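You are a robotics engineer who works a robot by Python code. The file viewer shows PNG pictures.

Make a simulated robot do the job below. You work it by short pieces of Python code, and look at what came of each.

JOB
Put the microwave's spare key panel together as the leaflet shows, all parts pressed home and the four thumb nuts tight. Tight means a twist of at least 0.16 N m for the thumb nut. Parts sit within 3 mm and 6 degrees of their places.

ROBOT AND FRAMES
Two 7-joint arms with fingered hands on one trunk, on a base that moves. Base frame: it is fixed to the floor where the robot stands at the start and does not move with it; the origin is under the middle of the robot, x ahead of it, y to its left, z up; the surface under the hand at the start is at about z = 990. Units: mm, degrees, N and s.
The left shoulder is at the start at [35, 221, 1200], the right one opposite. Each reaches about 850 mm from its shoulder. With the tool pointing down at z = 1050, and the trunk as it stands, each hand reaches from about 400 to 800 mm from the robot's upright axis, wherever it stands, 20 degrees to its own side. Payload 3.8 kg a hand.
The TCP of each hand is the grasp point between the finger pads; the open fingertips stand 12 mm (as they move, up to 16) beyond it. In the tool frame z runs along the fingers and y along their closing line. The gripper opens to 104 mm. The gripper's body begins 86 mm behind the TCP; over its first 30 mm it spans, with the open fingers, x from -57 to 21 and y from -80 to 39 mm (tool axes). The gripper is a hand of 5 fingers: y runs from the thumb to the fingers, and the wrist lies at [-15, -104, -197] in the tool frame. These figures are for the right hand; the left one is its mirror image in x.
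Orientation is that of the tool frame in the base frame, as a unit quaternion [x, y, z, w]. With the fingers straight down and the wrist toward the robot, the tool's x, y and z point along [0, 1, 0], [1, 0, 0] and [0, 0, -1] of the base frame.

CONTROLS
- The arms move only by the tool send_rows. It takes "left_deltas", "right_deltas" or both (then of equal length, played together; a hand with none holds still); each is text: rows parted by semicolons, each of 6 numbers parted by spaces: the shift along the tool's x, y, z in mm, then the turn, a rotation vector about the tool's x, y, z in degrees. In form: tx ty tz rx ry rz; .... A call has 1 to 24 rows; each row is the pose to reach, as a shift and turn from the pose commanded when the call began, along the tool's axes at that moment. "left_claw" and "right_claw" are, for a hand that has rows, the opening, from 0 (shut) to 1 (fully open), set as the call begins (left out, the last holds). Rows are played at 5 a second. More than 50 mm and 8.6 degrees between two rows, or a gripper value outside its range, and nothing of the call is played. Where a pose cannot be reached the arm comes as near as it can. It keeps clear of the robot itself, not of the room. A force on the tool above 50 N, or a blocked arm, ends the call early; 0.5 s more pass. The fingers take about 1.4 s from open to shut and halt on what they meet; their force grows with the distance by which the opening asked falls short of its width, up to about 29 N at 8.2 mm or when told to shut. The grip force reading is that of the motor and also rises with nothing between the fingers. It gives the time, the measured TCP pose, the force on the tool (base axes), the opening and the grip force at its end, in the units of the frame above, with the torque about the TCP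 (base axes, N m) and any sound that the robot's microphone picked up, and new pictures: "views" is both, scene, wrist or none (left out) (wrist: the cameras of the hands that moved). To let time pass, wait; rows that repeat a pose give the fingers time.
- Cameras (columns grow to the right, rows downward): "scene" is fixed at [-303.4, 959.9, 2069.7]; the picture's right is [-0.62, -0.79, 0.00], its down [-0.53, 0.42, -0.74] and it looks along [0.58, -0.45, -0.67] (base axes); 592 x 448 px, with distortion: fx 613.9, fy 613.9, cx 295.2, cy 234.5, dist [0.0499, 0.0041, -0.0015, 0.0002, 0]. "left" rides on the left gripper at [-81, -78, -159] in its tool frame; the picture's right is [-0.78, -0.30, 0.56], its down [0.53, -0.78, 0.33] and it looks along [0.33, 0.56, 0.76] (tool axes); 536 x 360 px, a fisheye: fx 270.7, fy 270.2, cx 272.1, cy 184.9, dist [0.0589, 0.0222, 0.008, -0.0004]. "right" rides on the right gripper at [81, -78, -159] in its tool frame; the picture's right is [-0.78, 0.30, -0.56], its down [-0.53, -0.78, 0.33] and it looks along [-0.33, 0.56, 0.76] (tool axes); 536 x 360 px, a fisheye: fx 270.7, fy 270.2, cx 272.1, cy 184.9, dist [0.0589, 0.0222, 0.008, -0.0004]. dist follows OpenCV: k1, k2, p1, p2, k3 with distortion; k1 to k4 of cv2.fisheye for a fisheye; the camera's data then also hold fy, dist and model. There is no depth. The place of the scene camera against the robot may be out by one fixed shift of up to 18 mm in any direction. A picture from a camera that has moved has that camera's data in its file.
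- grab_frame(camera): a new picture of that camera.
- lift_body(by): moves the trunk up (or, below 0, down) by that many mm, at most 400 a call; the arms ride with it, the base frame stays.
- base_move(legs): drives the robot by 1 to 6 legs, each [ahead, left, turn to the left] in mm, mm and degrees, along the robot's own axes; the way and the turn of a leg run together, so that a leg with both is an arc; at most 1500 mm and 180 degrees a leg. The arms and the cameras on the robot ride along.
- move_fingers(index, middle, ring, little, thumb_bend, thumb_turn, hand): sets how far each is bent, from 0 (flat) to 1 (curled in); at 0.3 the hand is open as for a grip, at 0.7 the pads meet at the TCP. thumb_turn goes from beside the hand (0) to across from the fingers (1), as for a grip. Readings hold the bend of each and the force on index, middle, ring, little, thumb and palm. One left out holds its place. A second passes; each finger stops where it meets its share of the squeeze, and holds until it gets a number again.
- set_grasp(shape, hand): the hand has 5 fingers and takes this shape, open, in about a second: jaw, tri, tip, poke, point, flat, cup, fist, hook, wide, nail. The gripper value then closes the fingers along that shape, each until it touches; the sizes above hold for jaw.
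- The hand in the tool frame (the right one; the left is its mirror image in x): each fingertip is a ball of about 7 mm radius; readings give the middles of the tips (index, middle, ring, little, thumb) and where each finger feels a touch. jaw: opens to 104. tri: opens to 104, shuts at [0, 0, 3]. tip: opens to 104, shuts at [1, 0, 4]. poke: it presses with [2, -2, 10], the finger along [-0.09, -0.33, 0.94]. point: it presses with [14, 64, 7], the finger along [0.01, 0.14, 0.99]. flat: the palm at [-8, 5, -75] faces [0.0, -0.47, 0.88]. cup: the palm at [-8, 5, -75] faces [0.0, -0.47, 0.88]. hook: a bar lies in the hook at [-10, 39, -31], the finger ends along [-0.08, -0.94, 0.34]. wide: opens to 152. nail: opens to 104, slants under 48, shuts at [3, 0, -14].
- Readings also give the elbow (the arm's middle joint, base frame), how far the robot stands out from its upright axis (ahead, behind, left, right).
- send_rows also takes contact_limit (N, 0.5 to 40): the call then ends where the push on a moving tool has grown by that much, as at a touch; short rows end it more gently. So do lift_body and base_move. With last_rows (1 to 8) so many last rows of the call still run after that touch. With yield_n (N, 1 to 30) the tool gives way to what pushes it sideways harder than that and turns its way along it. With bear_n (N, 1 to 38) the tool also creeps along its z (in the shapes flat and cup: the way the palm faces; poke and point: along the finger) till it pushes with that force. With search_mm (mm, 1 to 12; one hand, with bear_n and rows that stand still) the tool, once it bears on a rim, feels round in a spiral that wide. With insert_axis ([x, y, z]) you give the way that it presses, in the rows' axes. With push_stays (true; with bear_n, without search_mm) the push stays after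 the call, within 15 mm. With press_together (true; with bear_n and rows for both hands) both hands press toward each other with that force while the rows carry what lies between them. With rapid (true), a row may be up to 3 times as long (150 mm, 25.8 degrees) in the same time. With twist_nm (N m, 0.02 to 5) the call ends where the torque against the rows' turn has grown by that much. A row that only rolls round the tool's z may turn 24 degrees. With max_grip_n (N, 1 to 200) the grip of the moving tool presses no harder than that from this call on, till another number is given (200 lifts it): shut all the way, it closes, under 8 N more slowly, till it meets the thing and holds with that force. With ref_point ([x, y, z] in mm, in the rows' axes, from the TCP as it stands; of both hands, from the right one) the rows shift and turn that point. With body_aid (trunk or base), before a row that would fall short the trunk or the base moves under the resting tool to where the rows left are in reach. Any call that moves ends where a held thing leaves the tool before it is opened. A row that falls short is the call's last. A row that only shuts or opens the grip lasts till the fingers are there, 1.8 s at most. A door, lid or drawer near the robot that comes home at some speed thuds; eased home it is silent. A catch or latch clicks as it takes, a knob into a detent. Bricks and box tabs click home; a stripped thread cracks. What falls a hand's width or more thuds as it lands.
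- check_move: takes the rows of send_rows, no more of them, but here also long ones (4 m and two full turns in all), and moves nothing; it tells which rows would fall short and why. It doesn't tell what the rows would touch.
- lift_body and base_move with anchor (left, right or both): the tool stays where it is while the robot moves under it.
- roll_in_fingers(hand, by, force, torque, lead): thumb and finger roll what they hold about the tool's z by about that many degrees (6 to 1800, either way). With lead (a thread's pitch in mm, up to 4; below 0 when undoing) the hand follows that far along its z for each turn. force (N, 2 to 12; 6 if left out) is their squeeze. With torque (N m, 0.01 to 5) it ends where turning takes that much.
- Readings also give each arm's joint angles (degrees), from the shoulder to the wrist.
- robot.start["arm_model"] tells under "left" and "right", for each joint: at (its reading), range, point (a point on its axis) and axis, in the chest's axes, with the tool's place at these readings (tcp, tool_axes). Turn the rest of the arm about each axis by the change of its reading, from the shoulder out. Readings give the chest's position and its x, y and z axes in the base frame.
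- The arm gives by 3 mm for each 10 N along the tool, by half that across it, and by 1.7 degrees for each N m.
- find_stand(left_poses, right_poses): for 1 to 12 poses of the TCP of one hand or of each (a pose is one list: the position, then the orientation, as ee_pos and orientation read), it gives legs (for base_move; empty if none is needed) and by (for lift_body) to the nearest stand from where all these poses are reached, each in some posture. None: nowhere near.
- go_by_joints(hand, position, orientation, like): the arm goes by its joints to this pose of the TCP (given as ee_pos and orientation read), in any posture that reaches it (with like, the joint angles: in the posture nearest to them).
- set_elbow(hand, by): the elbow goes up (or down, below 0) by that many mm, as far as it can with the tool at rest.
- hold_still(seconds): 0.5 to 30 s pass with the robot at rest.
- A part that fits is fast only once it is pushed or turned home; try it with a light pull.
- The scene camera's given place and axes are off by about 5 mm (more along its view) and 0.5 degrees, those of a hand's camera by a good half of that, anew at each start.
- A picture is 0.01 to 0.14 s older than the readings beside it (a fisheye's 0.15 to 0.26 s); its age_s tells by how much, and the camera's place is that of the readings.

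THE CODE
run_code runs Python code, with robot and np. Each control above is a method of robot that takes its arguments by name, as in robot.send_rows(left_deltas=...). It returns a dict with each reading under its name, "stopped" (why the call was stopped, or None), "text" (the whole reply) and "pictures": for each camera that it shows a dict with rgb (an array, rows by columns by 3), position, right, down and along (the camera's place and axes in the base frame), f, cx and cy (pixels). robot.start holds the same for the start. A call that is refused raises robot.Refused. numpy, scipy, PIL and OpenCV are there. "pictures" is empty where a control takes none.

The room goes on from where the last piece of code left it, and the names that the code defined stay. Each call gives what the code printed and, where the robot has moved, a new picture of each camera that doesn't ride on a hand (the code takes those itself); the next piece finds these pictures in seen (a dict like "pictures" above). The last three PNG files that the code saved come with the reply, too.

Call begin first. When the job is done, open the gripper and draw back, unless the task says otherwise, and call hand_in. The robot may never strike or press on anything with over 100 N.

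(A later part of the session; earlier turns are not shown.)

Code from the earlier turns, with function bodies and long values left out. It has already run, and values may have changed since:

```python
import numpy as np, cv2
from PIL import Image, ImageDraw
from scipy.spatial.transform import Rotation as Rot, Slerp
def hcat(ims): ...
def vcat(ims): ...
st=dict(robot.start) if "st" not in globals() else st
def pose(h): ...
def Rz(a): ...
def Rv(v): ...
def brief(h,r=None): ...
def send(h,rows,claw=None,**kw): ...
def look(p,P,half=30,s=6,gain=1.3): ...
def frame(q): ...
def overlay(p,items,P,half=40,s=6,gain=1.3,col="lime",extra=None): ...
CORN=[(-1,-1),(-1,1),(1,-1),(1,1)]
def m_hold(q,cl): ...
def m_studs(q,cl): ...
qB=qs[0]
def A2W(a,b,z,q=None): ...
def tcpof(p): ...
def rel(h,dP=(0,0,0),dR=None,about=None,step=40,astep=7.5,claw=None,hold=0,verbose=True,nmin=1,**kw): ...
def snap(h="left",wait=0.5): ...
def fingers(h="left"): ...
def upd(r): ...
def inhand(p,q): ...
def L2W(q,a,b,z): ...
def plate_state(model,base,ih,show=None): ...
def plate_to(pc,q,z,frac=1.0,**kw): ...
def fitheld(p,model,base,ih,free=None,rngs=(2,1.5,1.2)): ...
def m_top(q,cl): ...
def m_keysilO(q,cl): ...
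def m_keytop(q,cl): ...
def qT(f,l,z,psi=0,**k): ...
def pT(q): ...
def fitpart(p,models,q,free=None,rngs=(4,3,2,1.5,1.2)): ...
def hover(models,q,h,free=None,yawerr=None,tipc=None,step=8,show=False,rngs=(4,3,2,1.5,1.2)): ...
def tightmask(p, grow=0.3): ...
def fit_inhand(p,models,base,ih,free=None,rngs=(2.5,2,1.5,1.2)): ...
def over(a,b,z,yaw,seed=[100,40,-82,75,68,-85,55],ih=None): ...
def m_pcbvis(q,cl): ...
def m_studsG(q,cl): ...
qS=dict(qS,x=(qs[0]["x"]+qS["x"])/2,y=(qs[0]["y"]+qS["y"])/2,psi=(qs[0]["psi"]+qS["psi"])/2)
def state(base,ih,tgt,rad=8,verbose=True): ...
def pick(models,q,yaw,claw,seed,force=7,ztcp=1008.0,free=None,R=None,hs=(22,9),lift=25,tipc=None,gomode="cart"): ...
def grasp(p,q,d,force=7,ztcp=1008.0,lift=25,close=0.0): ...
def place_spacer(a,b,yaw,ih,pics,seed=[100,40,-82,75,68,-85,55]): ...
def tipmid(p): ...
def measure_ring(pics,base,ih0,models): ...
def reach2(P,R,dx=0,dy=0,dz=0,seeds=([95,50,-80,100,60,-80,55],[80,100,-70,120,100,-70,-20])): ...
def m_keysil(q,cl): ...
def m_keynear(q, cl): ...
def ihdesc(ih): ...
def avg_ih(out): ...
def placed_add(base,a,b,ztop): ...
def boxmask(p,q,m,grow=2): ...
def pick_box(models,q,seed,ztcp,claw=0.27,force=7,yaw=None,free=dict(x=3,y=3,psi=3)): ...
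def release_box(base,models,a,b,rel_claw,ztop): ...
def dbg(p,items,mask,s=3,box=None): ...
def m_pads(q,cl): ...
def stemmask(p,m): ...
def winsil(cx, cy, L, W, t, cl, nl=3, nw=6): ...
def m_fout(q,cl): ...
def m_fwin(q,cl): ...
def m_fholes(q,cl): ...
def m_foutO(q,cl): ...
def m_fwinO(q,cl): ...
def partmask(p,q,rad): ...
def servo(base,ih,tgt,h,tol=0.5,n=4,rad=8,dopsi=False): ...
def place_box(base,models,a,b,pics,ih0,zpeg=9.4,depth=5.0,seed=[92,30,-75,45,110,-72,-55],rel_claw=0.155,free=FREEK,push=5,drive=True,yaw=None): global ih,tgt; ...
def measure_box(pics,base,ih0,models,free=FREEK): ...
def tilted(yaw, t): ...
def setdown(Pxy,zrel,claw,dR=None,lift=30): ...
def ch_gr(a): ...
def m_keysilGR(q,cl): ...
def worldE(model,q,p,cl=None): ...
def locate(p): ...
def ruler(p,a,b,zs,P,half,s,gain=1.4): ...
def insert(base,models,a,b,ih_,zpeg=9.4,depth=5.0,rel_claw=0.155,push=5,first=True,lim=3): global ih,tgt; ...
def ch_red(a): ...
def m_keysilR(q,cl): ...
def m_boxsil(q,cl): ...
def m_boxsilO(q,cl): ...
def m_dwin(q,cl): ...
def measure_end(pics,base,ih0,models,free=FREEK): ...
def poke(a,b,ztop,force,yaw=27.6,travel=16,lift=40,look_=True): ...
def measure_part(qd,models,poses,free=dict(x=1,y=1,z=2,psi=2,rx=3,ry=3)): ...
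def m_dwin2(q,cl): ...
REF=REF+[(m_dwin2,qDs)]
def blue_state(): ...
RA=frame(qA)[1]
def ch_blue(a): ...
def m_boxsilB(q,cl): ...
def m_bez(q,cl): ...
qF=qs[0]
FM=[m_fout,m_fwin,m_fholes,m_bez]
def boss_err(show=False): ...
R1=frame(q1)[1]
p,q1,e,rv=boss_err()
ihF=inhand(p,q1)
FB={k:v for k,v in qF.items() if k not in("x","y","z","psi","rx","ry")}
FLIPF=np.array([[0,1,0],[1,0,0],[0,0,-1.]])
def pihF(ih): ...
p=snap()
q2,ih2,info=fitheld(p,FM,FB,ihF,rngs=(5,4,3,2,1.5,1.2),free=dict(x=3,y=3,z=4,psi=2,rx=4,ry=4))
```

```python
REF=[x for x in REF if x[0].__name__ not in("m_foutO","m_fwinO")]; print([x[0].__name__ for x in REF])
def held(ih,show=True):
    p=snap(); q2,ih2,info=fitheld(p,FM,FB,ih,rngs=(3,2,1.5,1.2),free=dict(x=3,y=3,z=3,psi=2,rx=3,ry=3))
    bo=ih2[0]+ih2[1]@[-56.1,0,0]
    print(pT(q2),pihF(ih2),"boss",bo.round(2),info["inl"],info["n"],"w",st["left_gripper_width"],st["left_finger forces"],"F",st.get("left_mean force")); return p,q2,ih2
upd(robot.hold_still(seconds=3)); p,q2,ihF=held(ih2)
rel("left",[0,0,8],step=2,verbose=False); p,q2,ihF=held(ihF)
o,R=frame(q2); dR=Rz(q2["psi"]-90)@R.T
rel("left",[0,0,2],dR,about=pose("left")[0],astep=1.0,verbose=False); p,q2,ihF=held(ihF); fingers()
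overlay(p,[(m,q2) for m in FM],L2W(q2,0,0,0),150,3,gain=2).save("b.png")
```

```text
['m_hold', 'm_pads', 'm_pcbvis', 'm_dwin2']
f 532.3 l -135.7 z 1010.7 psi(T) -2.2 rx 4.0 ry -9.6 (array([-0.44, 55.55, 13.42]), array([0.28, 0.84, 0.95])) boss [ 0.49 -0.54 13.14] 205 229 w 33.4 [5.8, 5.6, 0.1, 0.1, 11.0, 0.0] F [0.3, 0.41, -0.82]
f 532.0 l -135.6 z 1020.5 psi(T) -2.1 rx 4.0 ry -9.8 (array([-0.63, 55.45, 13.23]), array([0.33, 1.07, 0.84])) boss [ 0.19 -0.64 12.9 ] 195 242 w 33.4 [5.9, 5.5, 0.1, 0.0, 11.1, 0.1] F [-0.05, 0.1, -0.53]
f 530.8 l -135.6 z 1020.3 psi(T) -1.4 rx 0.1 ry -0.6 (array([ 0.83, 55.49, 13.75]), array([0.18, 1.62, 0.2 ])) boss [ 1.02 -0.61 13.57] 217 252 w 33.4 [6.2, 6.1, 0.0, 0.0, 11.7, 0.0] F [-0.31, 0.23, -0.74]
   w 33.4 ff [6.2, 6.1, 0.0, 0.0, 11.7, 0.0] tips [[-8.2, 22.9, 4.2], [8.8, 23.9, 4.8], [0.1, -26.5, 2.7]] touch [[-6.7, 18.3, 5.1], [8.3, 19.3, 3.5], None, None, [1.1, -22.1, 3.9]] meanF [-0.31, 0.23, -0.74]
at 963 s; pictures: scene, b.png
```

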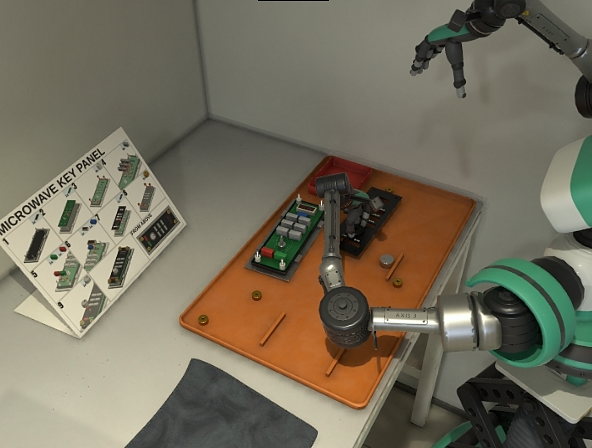

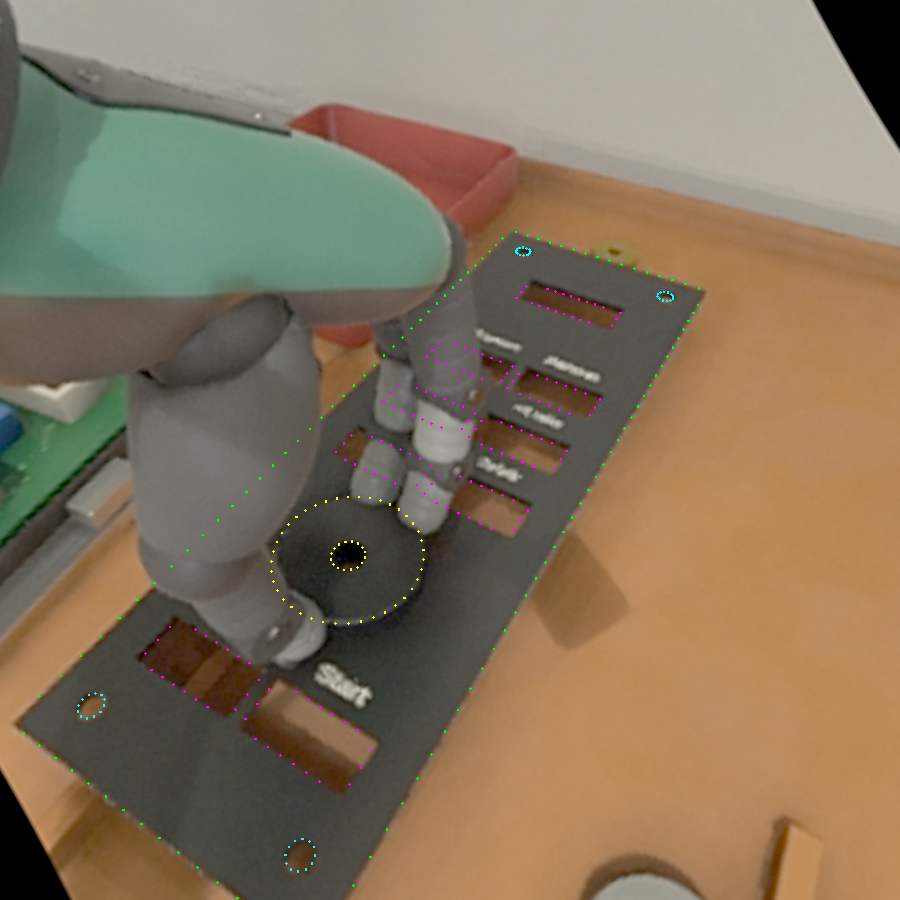

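```python
for k in range(2):
    rel("left",[0,0,12],step=12,verbose=False); rel("left",[0,0,-12],step=12,verbose=False)
    p,q2,ihF=held(ihF)
upd(robot.hold_still(seconds=5)); p,q2,ihF=held(ihF); fingers()
```

```text
f 529.6 l -134.9 z 1020.6 psi(T) -1.5 rx 0.1 ry -0.6 (array([ 0.84, 55.48, 13.76]), array([0.17, 1.61, 0.23])) boss [ 1.06 -0.62 13.59] 206 238 w 33.4 [6.1, 5.9, 0.1, 0.1, 11.5, 0.0] F [0.16, 0.07, -0.73]
f 529.2 l -135.4 z 1021.1 psi(T) -2.9 rx 0.1 ry -0.5 (array([ 0.02, 55.45, 13.82]), array([0.2 , 1.53, 1.63])) boss [ 1.62 -0.63 13.6 ] 219 254 w 32.8 [6.1, 6.6, 0.0, 0.0, 12.0, 0.1] F [0.09, -0.09, -0.75]
f 528.5 l -135.5 z 1022.3 psi(T) -2.7 rx -1.4 ry 1.4 (array([-0.68, 55.51, 12.68]), array([-0.56, -0.73,  1.43])) boss [ 0.72 -0.57 13.24] 212 247 w 33.9 [5.7, 6.2, 0.0, 0.1, 11.7, 0.1] F [0.13, -0.19, -1.1]
   w 33.9 ff [5.7, 6.2, 0.0, 0.1, 11.7, 0.1] tips [[-9.5, 23.6, 3.8], [8.8, 23.9, 4.8], [0.0, -27.0, 3.2]] touch [[-8.1, 19.5, 4.2], [8.0, 19.2, 3.6], None, None, [0.2, -22.1, 4.2]] meanF [0.13, -0.19, -1.1]
at 972 s; pictures: scene
```

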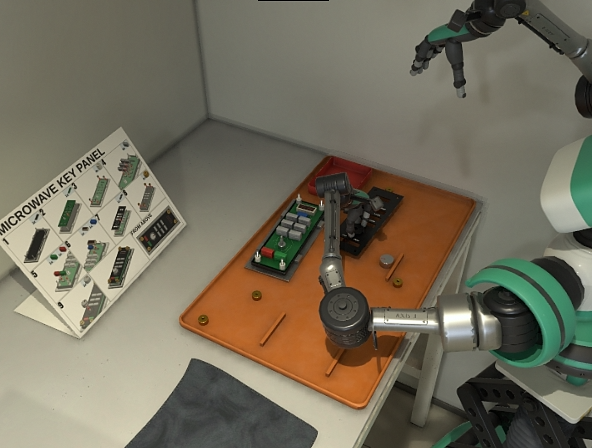

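```python
for k in range(10):
    upd(robot.hold_still(seconds=0.5)); p,q2,ihF=held(ihF); print("    ",st["left_fingertips"][0],st["left_fingertips"][1],st["left_fingertips"][4])
print([k for k in st if "left" in k])
```

```text
f 529.2 l -135.5 z 1022.3 psi(T) -1.9 rx -1.2 ry 1.0 (array([-0.  , 55.5 , 12.71]), array([-0.49, -0.3 ,  0.65])) boss [ 0.63 -0.6  13.19] 219 247 w 34.5 [6.0, 6.1, 0.0, 0.0, 11.5, 0.0] F [-0.26, 0.03, -0.72]
     [-9.5, 23.6, 3.8] [8.8, 23.9, 4.8] [0.0, -27.0, 3.2]
f 529.2 l -135.5 z 1022.3 psi(T) -1.9 rx -1.2 ry 1.0 (array([ 0.01, 55.5 , 12.75]), array([-0.5 , -0.32,  0.66])) boss [ 0.65 -0.6  13.24] 221 248 w 34.5 [6.0, 6.0, 0.1, 0.0, 11.6, 0.1] F [-0.16, -0.46, -0.85]
     [-9.5, 23.6, 3.8] [8.8, 23.9, 4.8] [0.0, -27.0, 3.2]
f 529.1 l -135.4 z 1022.3 psi(T) -1.9 rx -1.2 ry 1.0 (array([-0.02, 55.48, 12.69]), array([-0.48, -0.3 ,  0.65])) boss [ 0.61 -0.61 13.16] 216 240 w 34.5 [6.1, 6.0, 0.1, 0.1, 11.6, 0.1] F [-0.13, 0.12, -0.78]
     [-9.5, 23.6, 3.8] [8.8, 23.9, 4.8] [0.0, -27.0, 3.2]
f 529.2 l -135.4 z 1022.3 psi(T) -1.9 rx -1.2 ry 1.0 (array([-0.  , 55.49, 12.72]), array([-0.48, -0.28,  0.65])) boss [ 0.63 -0.6  13.19] 220 246 w 34.5 [6.1, 6.1, 0.0, 0.0, 11.6, 0.0] F [-0.02, -0.47, -0.48]
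     [-9.5, 23.6, 3.8] [8.8, 23.9, 4.8] [0.0, -27.0, 3.2]
f 529.1 l -135.5 z 1022.3 psi(T) -1.9 rx -1.2 ry 1.0 (array([-0.04, 55.49, 12.71]), array([-0.49, -0.32,  0.66])) boss [ 0.61 -0.6  13.18] 229 253 w 34.5 [6.1, 6.0, 0.0, 0.0, 11.5, 0.1] F [-0.29, 0.11, -1.36]
     [-9.5, 23.6, 3.8] [8.8, 23.9, 4.8] [0.0, -27.0, 3.2]
f 529.2 l -135.5 z 1022.3 psi(T) -1.9 rx -1.2 ry 1.0 (array([-0.01, 55.51, 12.73]), array([-0.49, -0.29,  0.65])) boss [ 0.62 -0.59 13.21] 228 247 w 34.5 [6.1, 6.0, 0.1, 0.0, 11.6, 0.0] F [-0.1, 0.02, -0.54]
     [-9.5, 23.6, 3.8] [8.8, 23.9, 4.8] [0.0, -27.0, 3.2]
f 529.6 l -135.6 z 1021.2 psi(T) -1.7 rx 0.1 ry -0.3 (array([ 0.45, 55.58, 13.82]), array([0.24, 1.33, 0.45])) boss [ 0.89 -0.52 13.58] 212 244 w 33.6 [5.1, 6.2, 0.0, 0.1, 11.1, 0.0] F [0.13, 0.14, -0.73]
     [-9.5, 23.6, 3.8] [8.8, 23.9, 4.8] [0.0, -27.0, 3.2]
f 529.6 l -135.5 z 1021.1 psi(T) -1.7 rx 0.2 ry -0.3 (array([ 0.46, 55.56, 13.95]), array([0.28, 1.44, 0.47])) boss [ 0.92 -0.54 13.67] 210 245 w 33.6 [5.1, 6.3, 0.0, 0.0, 11.0, 0.0] F [-0.06, -0.28, -0.93]
     [-9.5, 23.6, 3.8] [8.8, 23.9, 4.8] [0.0, -27.0, 3.2]
f 529.6 l -135.6 z 1021.1 psi(T) -1.7 rx 0.2 ry -0.4 (array([ 0.46, 55.58, 13.95]), array([0.28, 1.47, 0.48])) boss [ 0.93 -0.52 13.67] 216 247 w 33.6 [5.1, 6.3, 0.1, 0.1, 11.0, 0.0] F [-0.17, -0.43, -0.74]
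     [-9.5, 23.6, 3.8] [8.8, 23.9, 4.8] [0.0, -27.0, 3.2]
f 529.6 l -135.6 z 1021.1 psi(T) -1.7 rx 0.2 ry -0.4 (array([ 0.46, 55.57, 13.94]), array([0.28, 1.5 , 0.48])) boss [ 0.92 -0.53 13.66] 213 247 w 33.6 [5.1, 6.3, 0.0, 0.0, 11.0, 0.0] F [0.05, -0.35, -0.26]
     [-9.5, 23.6, 3.8] [8.8, 23.9, 4.8] [0.0, -27.0, 3.2]
['left_ee_pos', 'left_orientation', 'left_contact_force', 'left_moment', 'left_gripper_width', 'left_gripper_force', 'left_shape', 'left_bend', 'left_finger forces', 'left_fingertips', 'left_joint angles', 'left_elbow', 'trunk travel left (down, up)', 'left hand out of reach, approached as far as the arm can', "left joints allow a turn about the tool's z of", 'stopped in row 13 (left hand)', 'stopped in row 5 (left hand)', 'stopped in row 10 (left hand)', 'stopped in row 18 (left hand)', 'stopped in row 7 (left hand)', 'stopped in row 22 (left hand)', 'stopped in row 23 (left hand)', 'stopped in row 17 (left hand)', 'stopped in row 15 (left hand)', 'stopped in row 8 (left hand)', 'stopped in row 16 (left hand)', 'stopped in row 9 (left hand)', 'stopped in row 12 (left hand)', 'stopped in row 11 (left hand)', 'stopped in row 14 (left hand)', 'stopped in row 6 (left hand)', 'left_mean force', 'left_touch']
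at 982 s; pictures: scene
```

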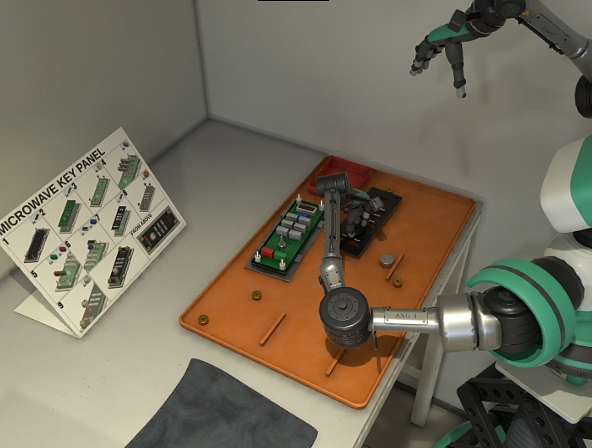

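```python
rel("left",[0,0,1065-q2["z"]],step=5,verbose=False); p,q2,ihF=held(ihF)
o,R=frame(q2); Rg2=Rz(qS["psi"]-90); Pc,Rc=tcpof(p)
d=A2W(0,0,1065,qS)-o; dR=Rg2@R.T
rel("left",d,dR,about=pose("left")[0]+(o-Pc),step=10,verbose=True)
p,q2,ihF=held(ihF); print(st["left_joint angles"])
Image.fromarray(p["rgb"]).resize((1072,720),Image.LANCZOS).save("a.png")
```

```text
f 529.4 l -135.7 z 1064.6 psi(T) -1.7 rx 0.3 ry -0.3 (array([ 0.36, 55.49, 13.9 ]), array([0.31, 1.4 , 0.48])) boss [ 0.83 -0.61 13.59] 227 259 w 33.6 [5.0, 6.3, 0.0, 0.1, 11.0, 0.0] F [0.32, 0.06, -0.96]
left p [ 596.2  312.4 1077.9] z [-0.01 -0.02 -1.  ] yaw -62.2 F [-0.5, -0.6, -1.2] M [0.05, 0.03, 0.01] w 33.5 gf 12.2 ff [5.1, 6.2, 0.0, 0.0, 11.1, 0.0] | stop: None
f 675.4 l 1.6 z 1064.0 psi(T) 3.4 rx 0.0 ry -0.3 (array([ 0.01, 55.55, 14.59]), array([0.4 , 1.45, 1.67])) boss [ 1.64 -0.53 14.19] 190 239 w 33.5 [5.0, 6.2, 0.0, 0.0, 11.2, 0.0] F [-0.14, -0.13, -1.0]
[85.6, 47.3, -59.4, 57.6, 102.5, -85.2, -52.6]
at 990 s; pictures: scene, a.png
```

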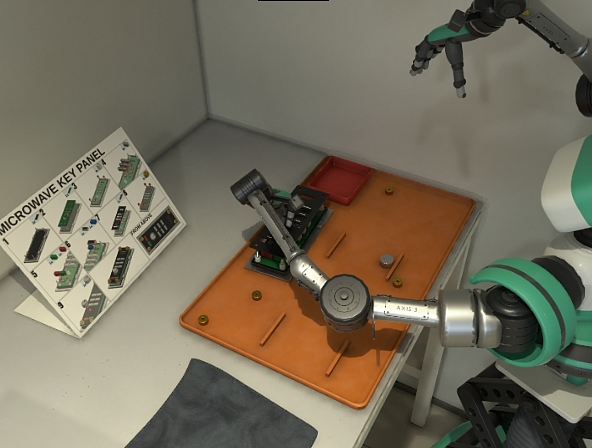

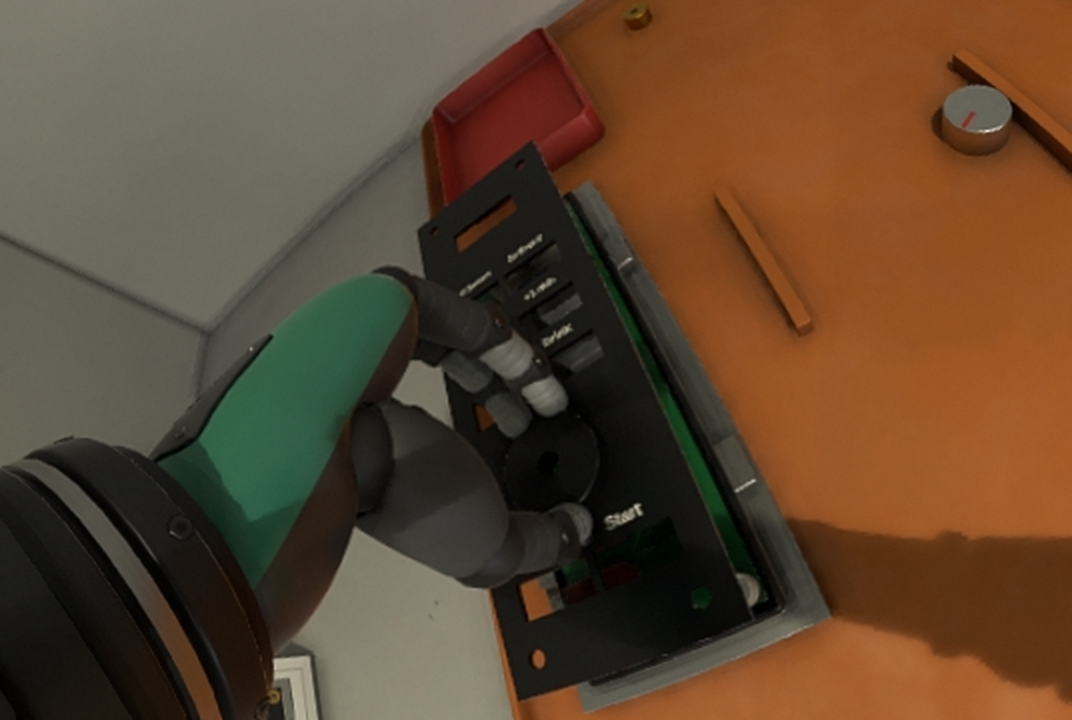

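```python
def pstate():
    global ihF
    pc,q,ihF=plate_state(FM,FB,ihF); print("   boss",(ihF[0]+ihF[1]@[-56.1,0,0]).round(2),st["left_finger forces"]); return pc,q
pc,q=pstate()
plate_to(pc,q,1058,step=3); pc,q=pstate()
overlay(pc,[(m,q) for m in FM]+[(m_hold,qB),(m_studs,qS)],L2W(q,0,0,0),160,3,gain=2).save("b.png")
```

```text
held (array([-0.17, 55.18, 13.95]), array([ -0.42,   1.52, -89.51])) 172 cam [-0.1  -0.26  0.02 -0.01  0.    0.01] 59 59 | psi err -0.20 rx 0.20 ry 0.05 F [0.05, 0.13, -0.45]
   holes [[-0.4, 0.6, 1065.1], [-0.2, 0.6, 1065.2], [-0.4, -0.3, 1064.3], [-0.2, -0.3, 1064.3]]
   boss [ 0.3  -0.91 13.26] [5.5, 5.4, 0.0, 0.0, 10.6, 0.0]
held (array([-0.28, 55.  , 13.46]), array([ -0.77,   2.03, -89.91])) 190 cam [ 0.72  0.53 -0.29  0.02 -0.01  0.01] 58 58 | psi err 0.27 rx 0.49 ry -0.33 F [0.09, -0.38, -0.94]
   holes [[0.1, -0.3, 1058.5], [-0.3, -0.3, 1059.1], [0.0, 0.9, 1057.3], [-0.3, 0.8, 1057.9]]
   boss [-0.22 -1.1  12.67] [5.2, 6.1, 0.0, 0.0, 11.1, 0.0]
at 992 s; pictures: scene, b.png
```

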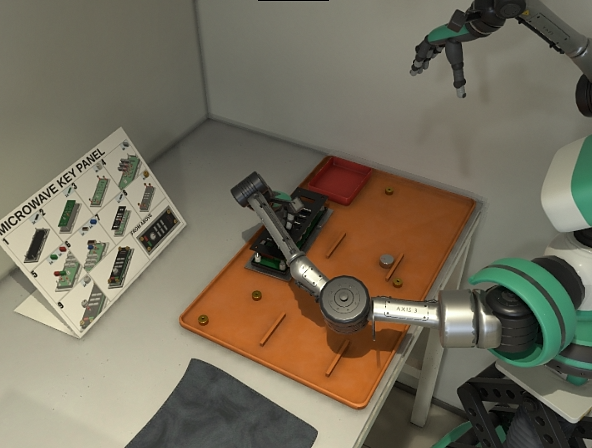

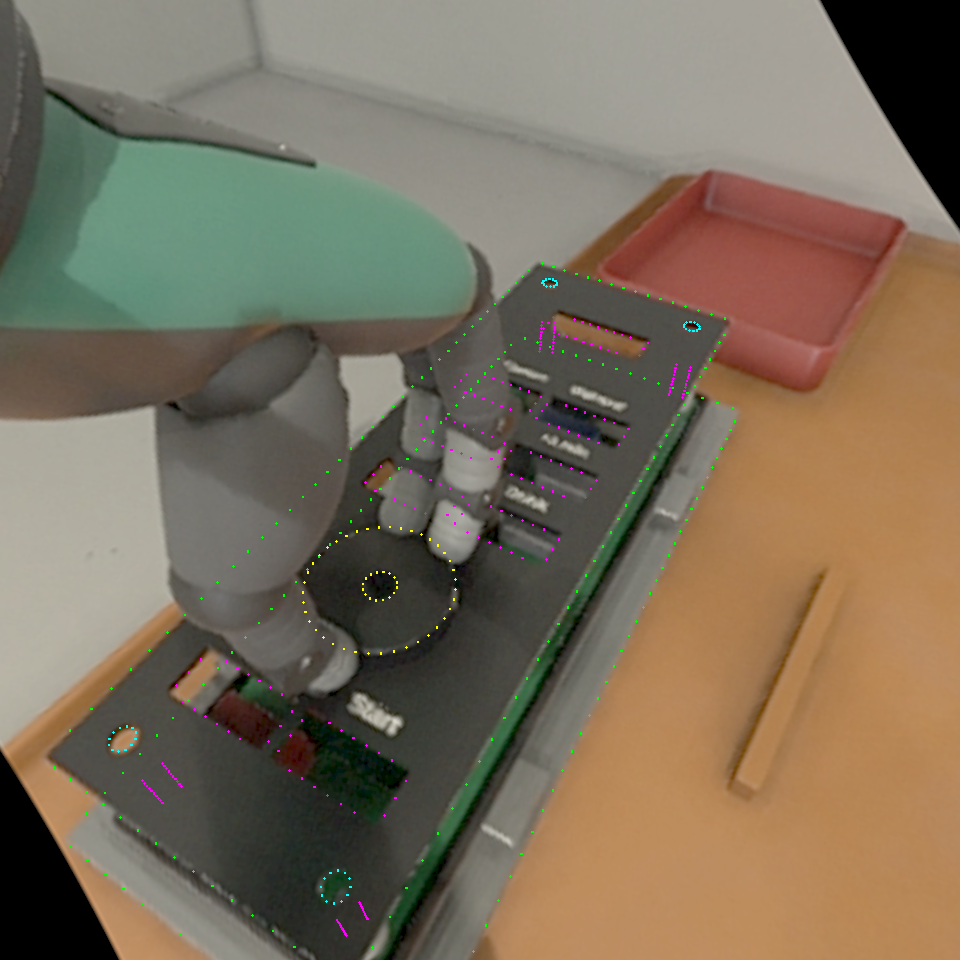

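```python
plate_to(pc,q,1050.5,frac=0.6,step=0.8,contact_limit=1.5); pc,q=pstate()
overlay(pc,[(m,q) for m in FM]+[(m_hold,qB)],L2W(q,0,0,0),160,3,gain=2).save("b.png")
hcat([look(pc,A2W(i*121,j*33,1048,qS),14,9,gain=2) for i,j in CORN]+[look(pc,A2W(-56,0,1055,qS),14,9,gain=2.5)]).save("a.png")
```

```text
held (array([-0.74, 55.07, 13.67]), array([ -0.65,   2.07, -89.05])) 185 cam [ 0.96 -0.25  0.07 -0.01 -0.03  0.01] 57 57 | psi err -0.63 rx 0.20 ry 0.09 F [0.12, 0.15, -0.72]
   holes [[0.2, 0.7, 1052.4], [0.9, 0.7, 1052.4], [0.2, -1.9, 1051.4], [0.9, -1.9, 1051.5]]
   boss [ 0.17 -1.01 12.77] [5.4, 5.8, 0.1, 0.0, 11.0, 0.0]
at 995 s; pictures: scene, b.png, a.png
```

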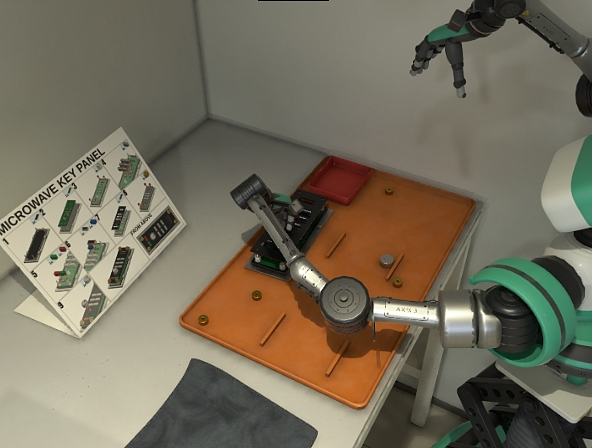

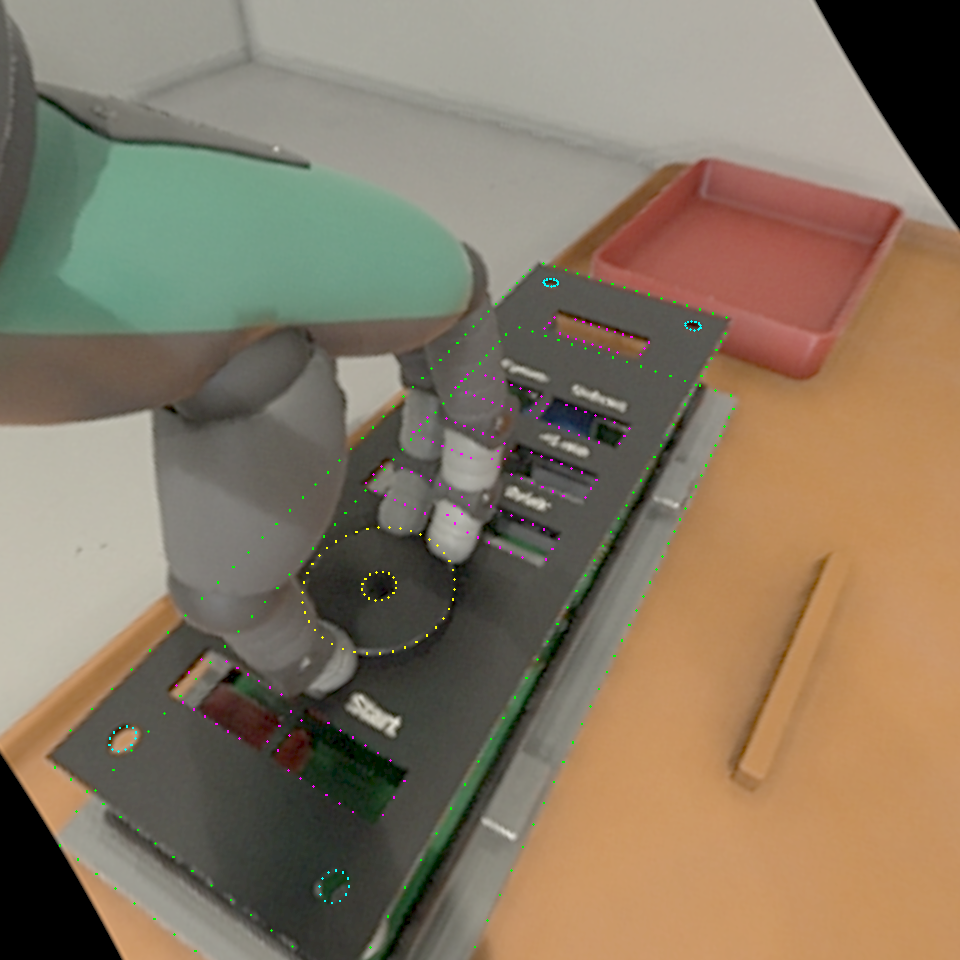

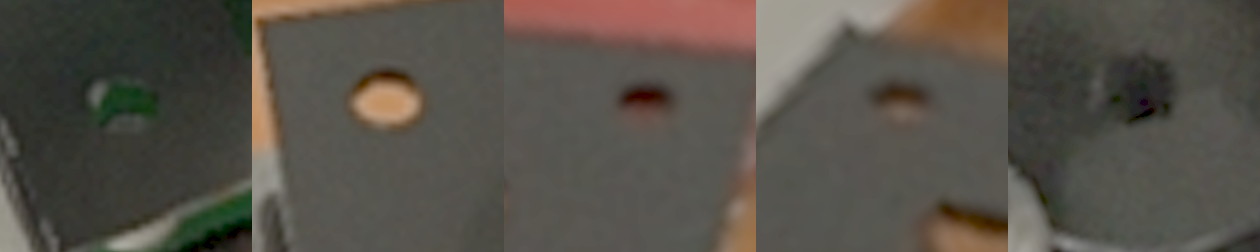

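```python
for ms in ([m_fout],[m_fout,m_bez],[m_fout,m_bez,m_fholes],FM):
    qq,ihx,info=fitheld(pc,ms,FB,ihF,rngs=(2.5,2,1.5,1.2),free=dict(x=3,y=3,z=3,psi=2,rx=3,ry=3)); o,R=frame(qS)
    print(pihF(ihx),info["inl"],info["n"],np.array([R.T@(L2W(qq,i*121,j*33,0)-o)-[i*121,j*33,-o[2]] for i,j in CORN]).round(1).tolist())
vcat([hcat([overlay(pc,[(m,q) for m in FM],L2W(q,a,b,0),32,7,gain=2) for a,b in ((-115,-25),(-115,28),(-56,-20))]),hcat([overlay(pc,[(m,q) for m in FM],L2W(q,a,b,0),32,7,gain=2) for a,b in ((0,-25),(110,-25),(110,28))])]).save("a.png")
```

```text
(array([-0.99, 54.91, 13.65]), array([0.91, 1.77, 1.1 ])) 74 82 [[-0.0, 0.8, 1052.4], [0.9, 0.8, 1052.4], [-0.1, -2.5, 1051.5], [0.9, -2.5, 1051.5]]
(array([-1.05, 54.9 , 13.42]), array([1.  , 1.56, 1.06])) 88 101 [[-0.0, 0.7, 1052.9], [0.9, 0.7, 1052.8], [-0.0, -2.5, 1051.6], [0.8, -2.5, 1051.4]]
(array([-1.  , 54.9 , 13.34]), array([0.98, 1.64, 1.  ])) 113 146 [[0.0, 0.6, 1052.9], [0.8, 0.6, 1052.8], [-0.0, -2.3, 1051.7], [0.8, -2.3, 1051.6]]
(array([-0.87, 54.95, 13.55]), array([0.93, 1.68, 1.01])) 190 235 [[0.1, 0.7, 1052.6], [0.9, 0.7, 1052.5], [0.0, -2.2, 1051.6], [0.9, -2.2, 1051.5]]
at 995 s; pictures: a.png
```

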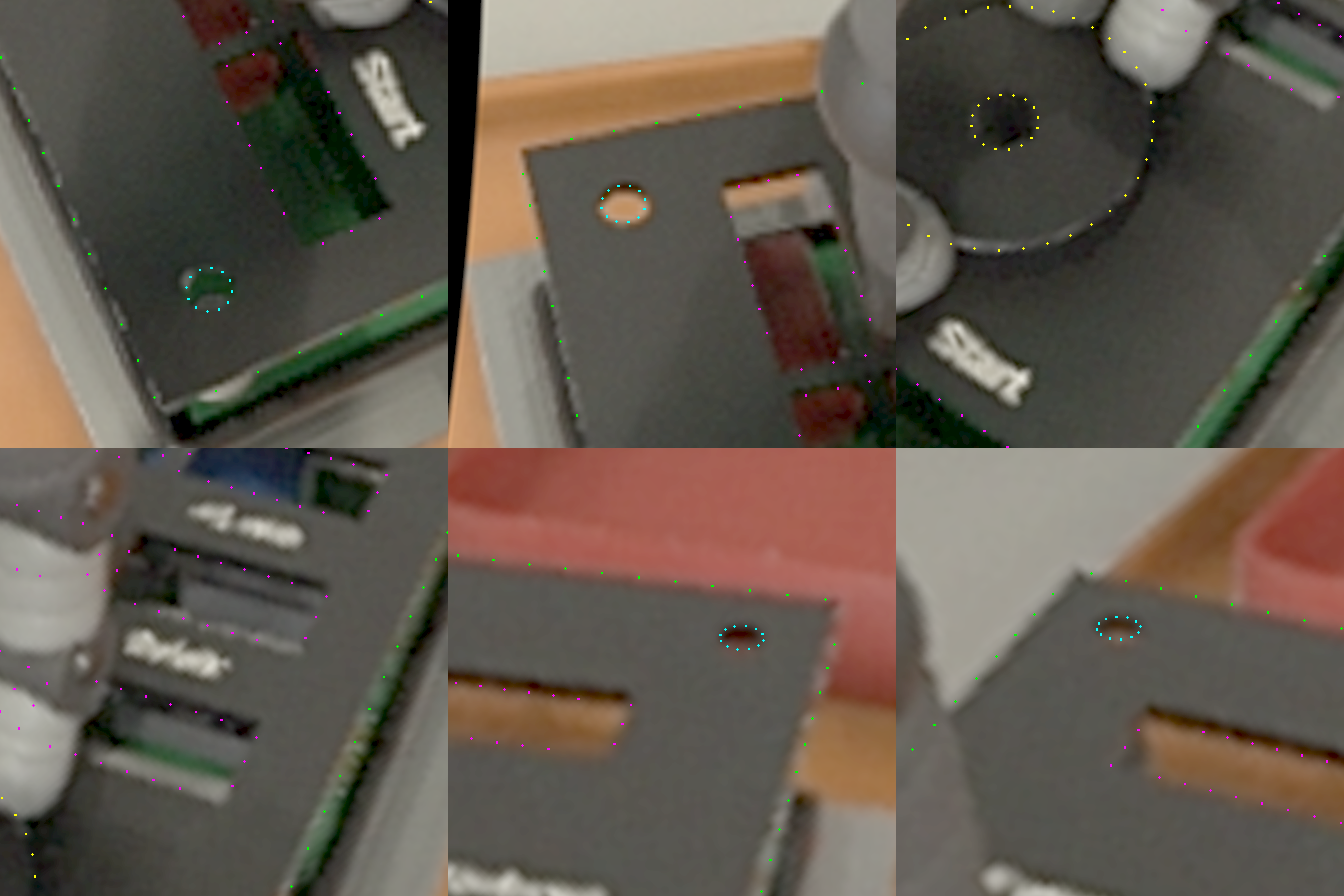

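```python
def herr(q):
    o,R=frame(qS); return np.array([R.T@(L2W(q,i*121,j*33,0)-o)-[i*121,j*33,-o[2]] for i,j in CORN])
def fixp(pc,q,dz=0,gain=0.8,lev=0.0,**kw):
    o,R=frame(q); sh=L2W(q,-56,0,0); Pc,_=tcpof(pc)
    d=(A2W(-56,0,0,qS)-sh)*gain; d[2]=dz
    dR=Rz(-(q["psi"]-qS["psi"])*gain)@Rv(-lev*np.array([q["rx"],q["ry"],0]))
    return rel("left",d,dR,about=pose("left")[0]+(sh-Pc),verbose=False,**kw)
fixp(pc,q,-1.5,1.0,0.7,step=1,contact_limit=1.5); pc,q=pstate()
for k in range(3):
    if np.abs(herr(q)[:,:2]).max()<0.7: break
    fixp(pc,q,0,0.8,step=1,contact_limit=1.5); pc,q=pstate()
if np.abs(herr(q)[:,:2]).max()<0.9:
    rel("left",[0,0,1043.5-q["z"]],step=0.6,contact_limit=1.5,verbose=False); pc,q=pstate(); fingers()
hcat([look(pc,A2W(i*121,j*33,1046,qS),14,9,gain=2) for i,j in CORN]+[look(pc,A2W(-56,0,1053,qS),14,9,gain=2.5)]).save("a.png")
overlay(pc,[(m,q) for m in FM]+[(m_hold,qB)],L2W(q,0,0,0),160,3,gain=2).save("b.png")
```

```text
held (array([-0.73, 54.96, 13.58]), array([ -0.62,   2.07, -89.05])) 183 cam [ 1.34 -0.17  0.6  -0.02 -0.05  0.04] 57 57 | psi err -0.12 rx 0.08 ry -0.29 F [0.13, 0.03, -0.39]
   holes [[-0.1, 0.5, 1049.7], [0.0, 0.5, 1050.0], [-0.1, -0.1, 1049.9], [0.0, -0.1, 1050.3]]
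   boss [ 0.17 -1.13 12.66] [5.3, 5.9, 0.0, 0.0, 10.8, 0.1]
held (array([-0.87, 55.08, 14.02]), array([ -0.64,   2.29, -88.96])) 181 cam [ 0.79  0.15  0.18  0.   -0.03  0.03] 55 56 | psi err -0.23 rx 0.13 ry -0.32 F [0.16, 0.1, -0.94]
   holes [[-0.7, 0.4, 1042.0], [-0.4, 0.4, 1042.4], [-0.7, -0.6, 1042.2], [-0.4, -0.6, 1042.6]]
   boss [ 0.12 -1.   12.98] [5.1, 5.7, 0.0, 0.0, 10.7, 0.0]
   w 33.5 ff [5.1, 5.7, 0.0, 0.0, 10.7, 0.0] tips [[-9.5, 23.6, 3.8], [8.8, 23.9, 4.8], [0.3, -25.6, 2.4]] touch [[-8.1, 19.7, 5.1], [8.2, 19.7, 4.3], None, None, [0.4, -21.4, 4.2]] meanF [0.16, 0.1, -0.94]
at 999 s; pictures: scene, a.png, b.png
```

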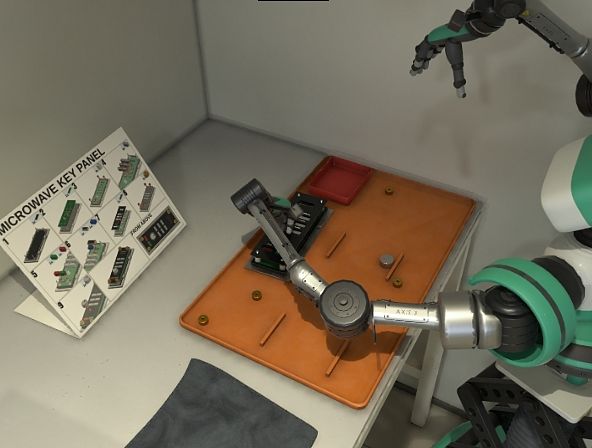

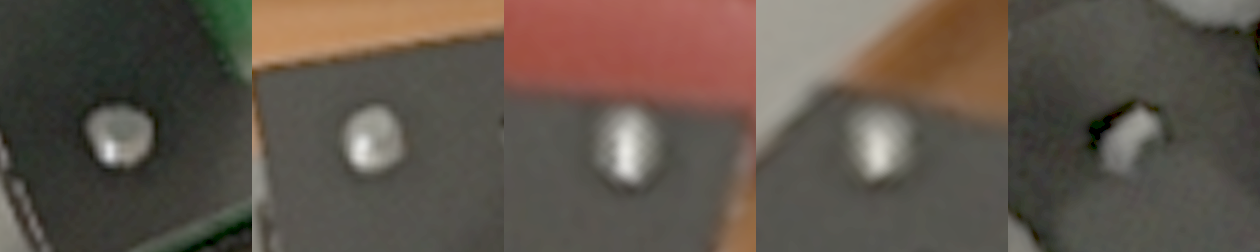

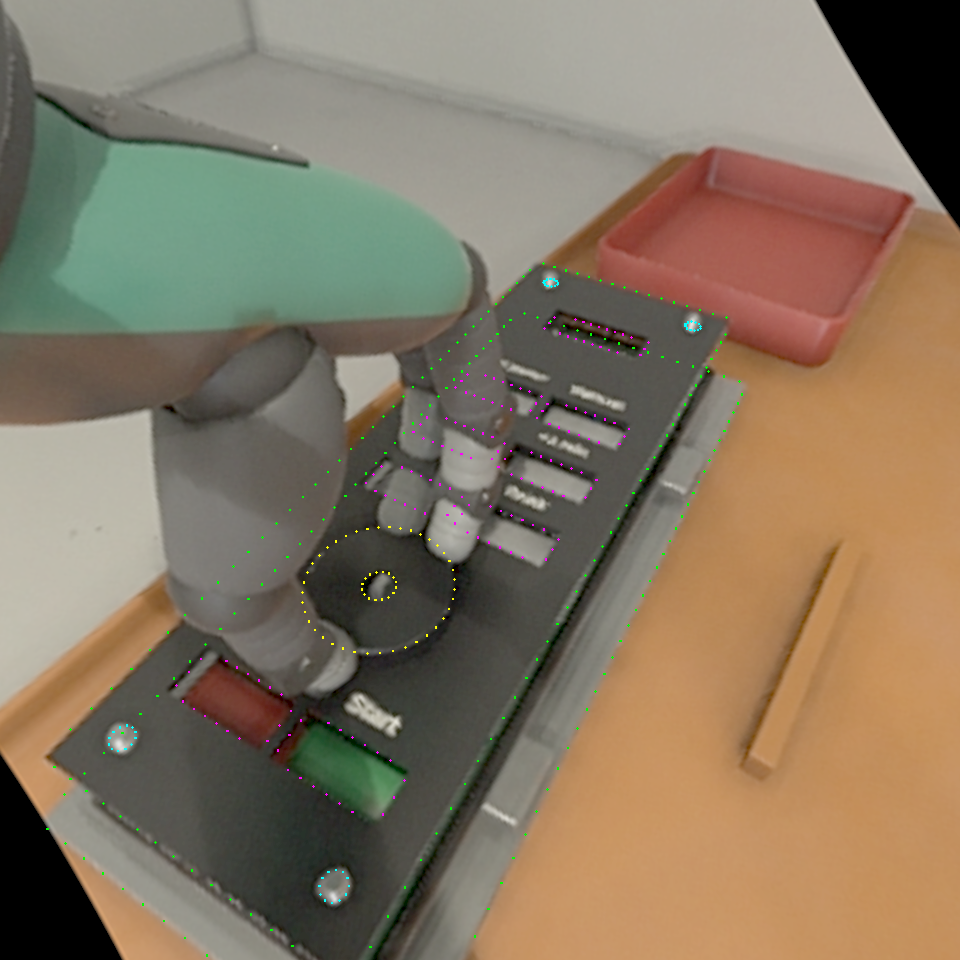

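```python
rel("left",RA@[0.4,0,0]+[0,0,1035.0-q["z"]],step=0.6,contact_limit=1.5,verbose=False); pc,q=pstate(); fingers()
overlay(pc,[(m,q) for m in FM]+[(m_hold,qB)],L2W(q,0,0,0),160,3,gain=2).save("b.png")
look(pc,L2W(q,-56,0,4),60,7,gain=2).save("a.png")
```

```text
left p [ 596.   311.9 1050.9] z [-0.01 -0.03 -1.  ] yaw -61.6 F [-1.8, 0.1, -0.5] M [0.05, 0.0, 0.02] w 33.5 gf 12.3 ff [4.7, 4.8, 0.0, 0.0, 11.4, 0.1] | stop: stopped in row 11 (left hand): the force on the tool changed by as much as was asked; the commanded pose now lies on the row's line, as far along as the tool got
held (array([-0.88, 54.61, 14.07]), array([ -0.21,   2.19, -89.2 ])) 170 cam [ 0.9  -0.41  0.18 -0.01 -0.03  0.05] 55 55 | psi err -0.01 rx 0.15 ry 0.04 F [-1.77, 1.21, -1.13]
   holes [[0.2, 0.0, 1038.5], [0.2, 0.0, 1038.6], [0.2, -0.0, 1037.9], [0.2, -0.0, 1037.9]]
   boss [-0.12 -1.47 12.83] [4.7, 4.8, 0.0, 0.0, 11.5, 0.0]
   w 33.5 ff [4.7, 4.8, 0.0, 0.0, 11.5, 0.0] tips [[-9.5, 23.6, 3.8], [8.8, 23.9, 4.8], [-0.5, -26.4, 2.8]] touch [[-8.1, 17.9, 5.0], [7.4, 17.8, 5.5], None, None, [-0.2, -21.6, 3.4]] meanF [-1.77, 1.21, -1.13]
at 1002 s; pictures: scene, b.png, a.png
```

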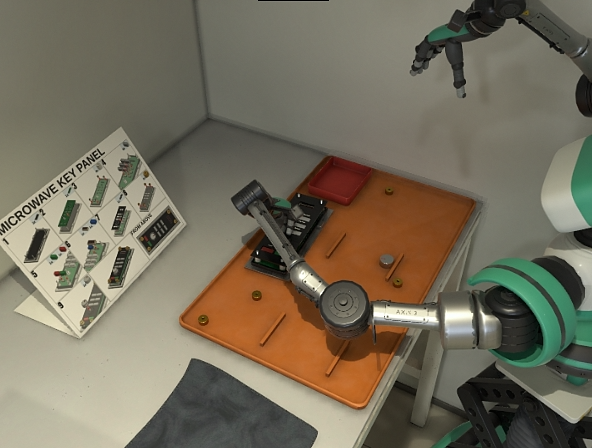

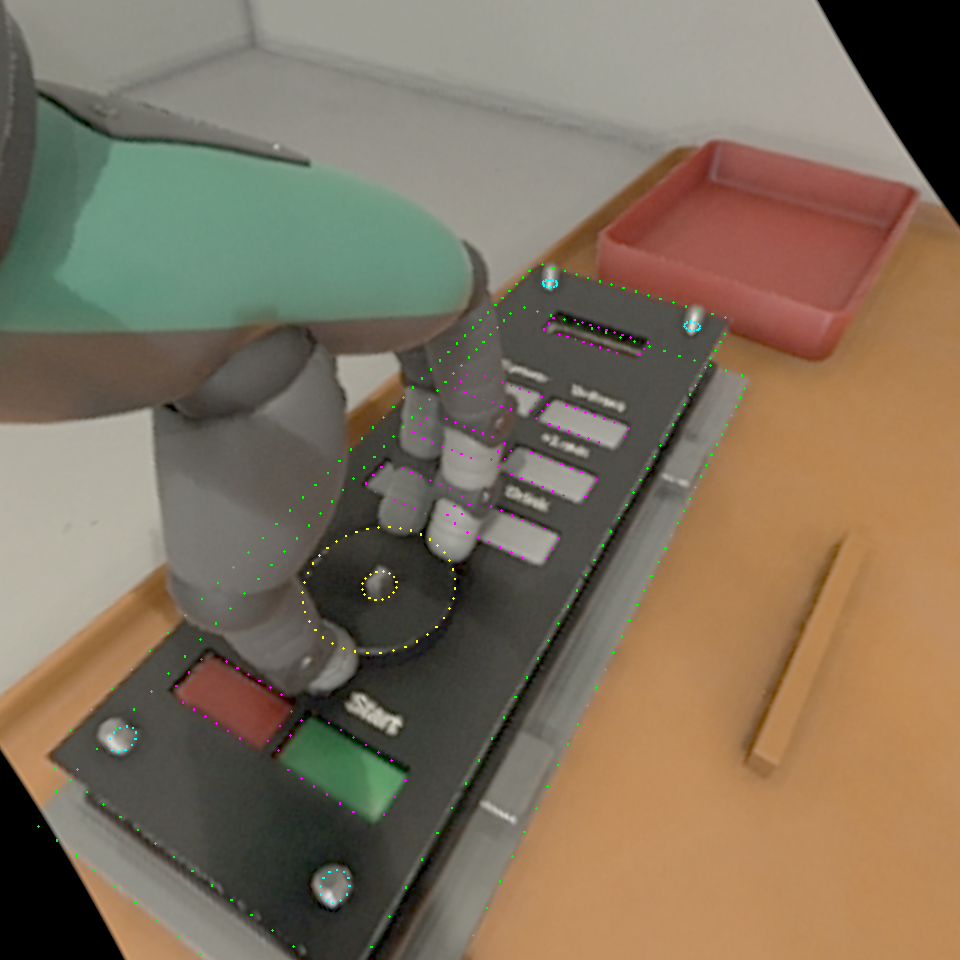

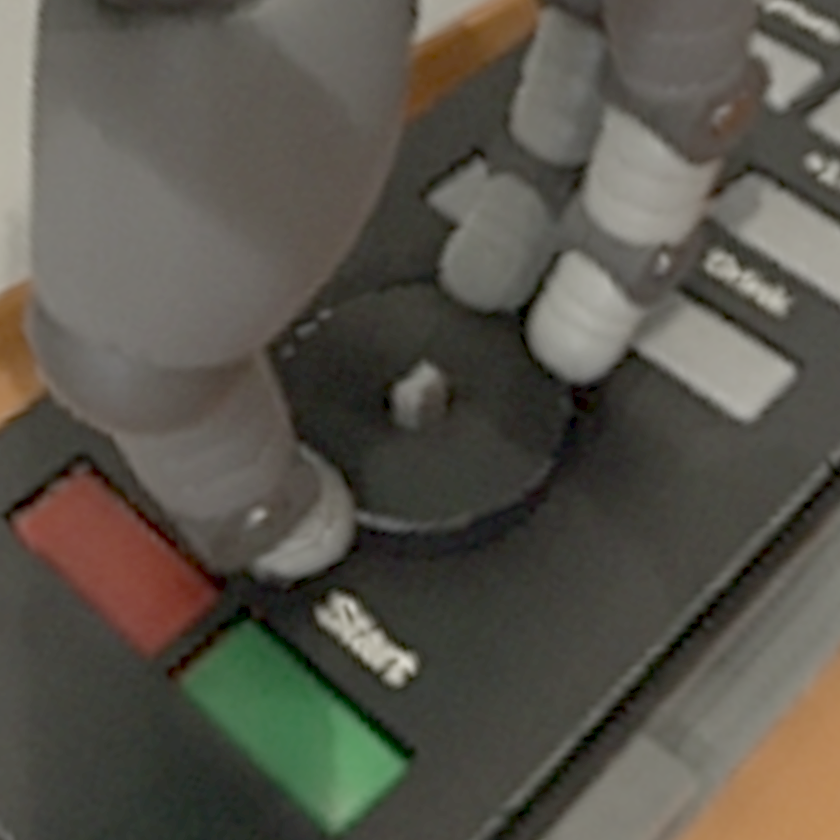

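```python
rel("left",RA@[-0.5,0,0]+[0,0,-3.5],step=0.6,contact_limit=3,verbose=False); pc,q=pstate(); fingers()
look(pc,L2W(q,-56,0,4),60,7,gain=2).save("a.png")
```

```text
held (array([-0.52, 55.5 , 15.11]), array([ -0.44,   2.53, -89.14])) 168 cam [ 0.34  0.22  0.08  0.   -0.01  0.04] 54 56 | psi err -0.06 rx 0.39 ry -0.24 F [-0.24, -0.09, -1.0]
   holes [[0.1, 0.9, 1033.5], [0.1, 0.9, 1033.9], [0.1, 0.7, 1032.5], [0.1, 0.7, 1032.9]]
   boss [ 0.28 -0.57 13.79] [4.9, 5.2, 0.0, 0.0, 10.3, 0.0]
   w 32.9 ff [4.9, 5.2, 0.0, 0.0, 10.3, 0.0] tips [[-9.5, 23.6, 3.8], [8.8, 23.9, 4.8], [0.0, -26.2, 3.1]] touch [[-8.8, 19.3, 6.6], [7.9, 18.8, 5.5], None, None, [-0.7, -21.9, 5.0]] meanF [-0.24, -0.09, -1.0]
at 1004 s; pictures: scene, a.png
```

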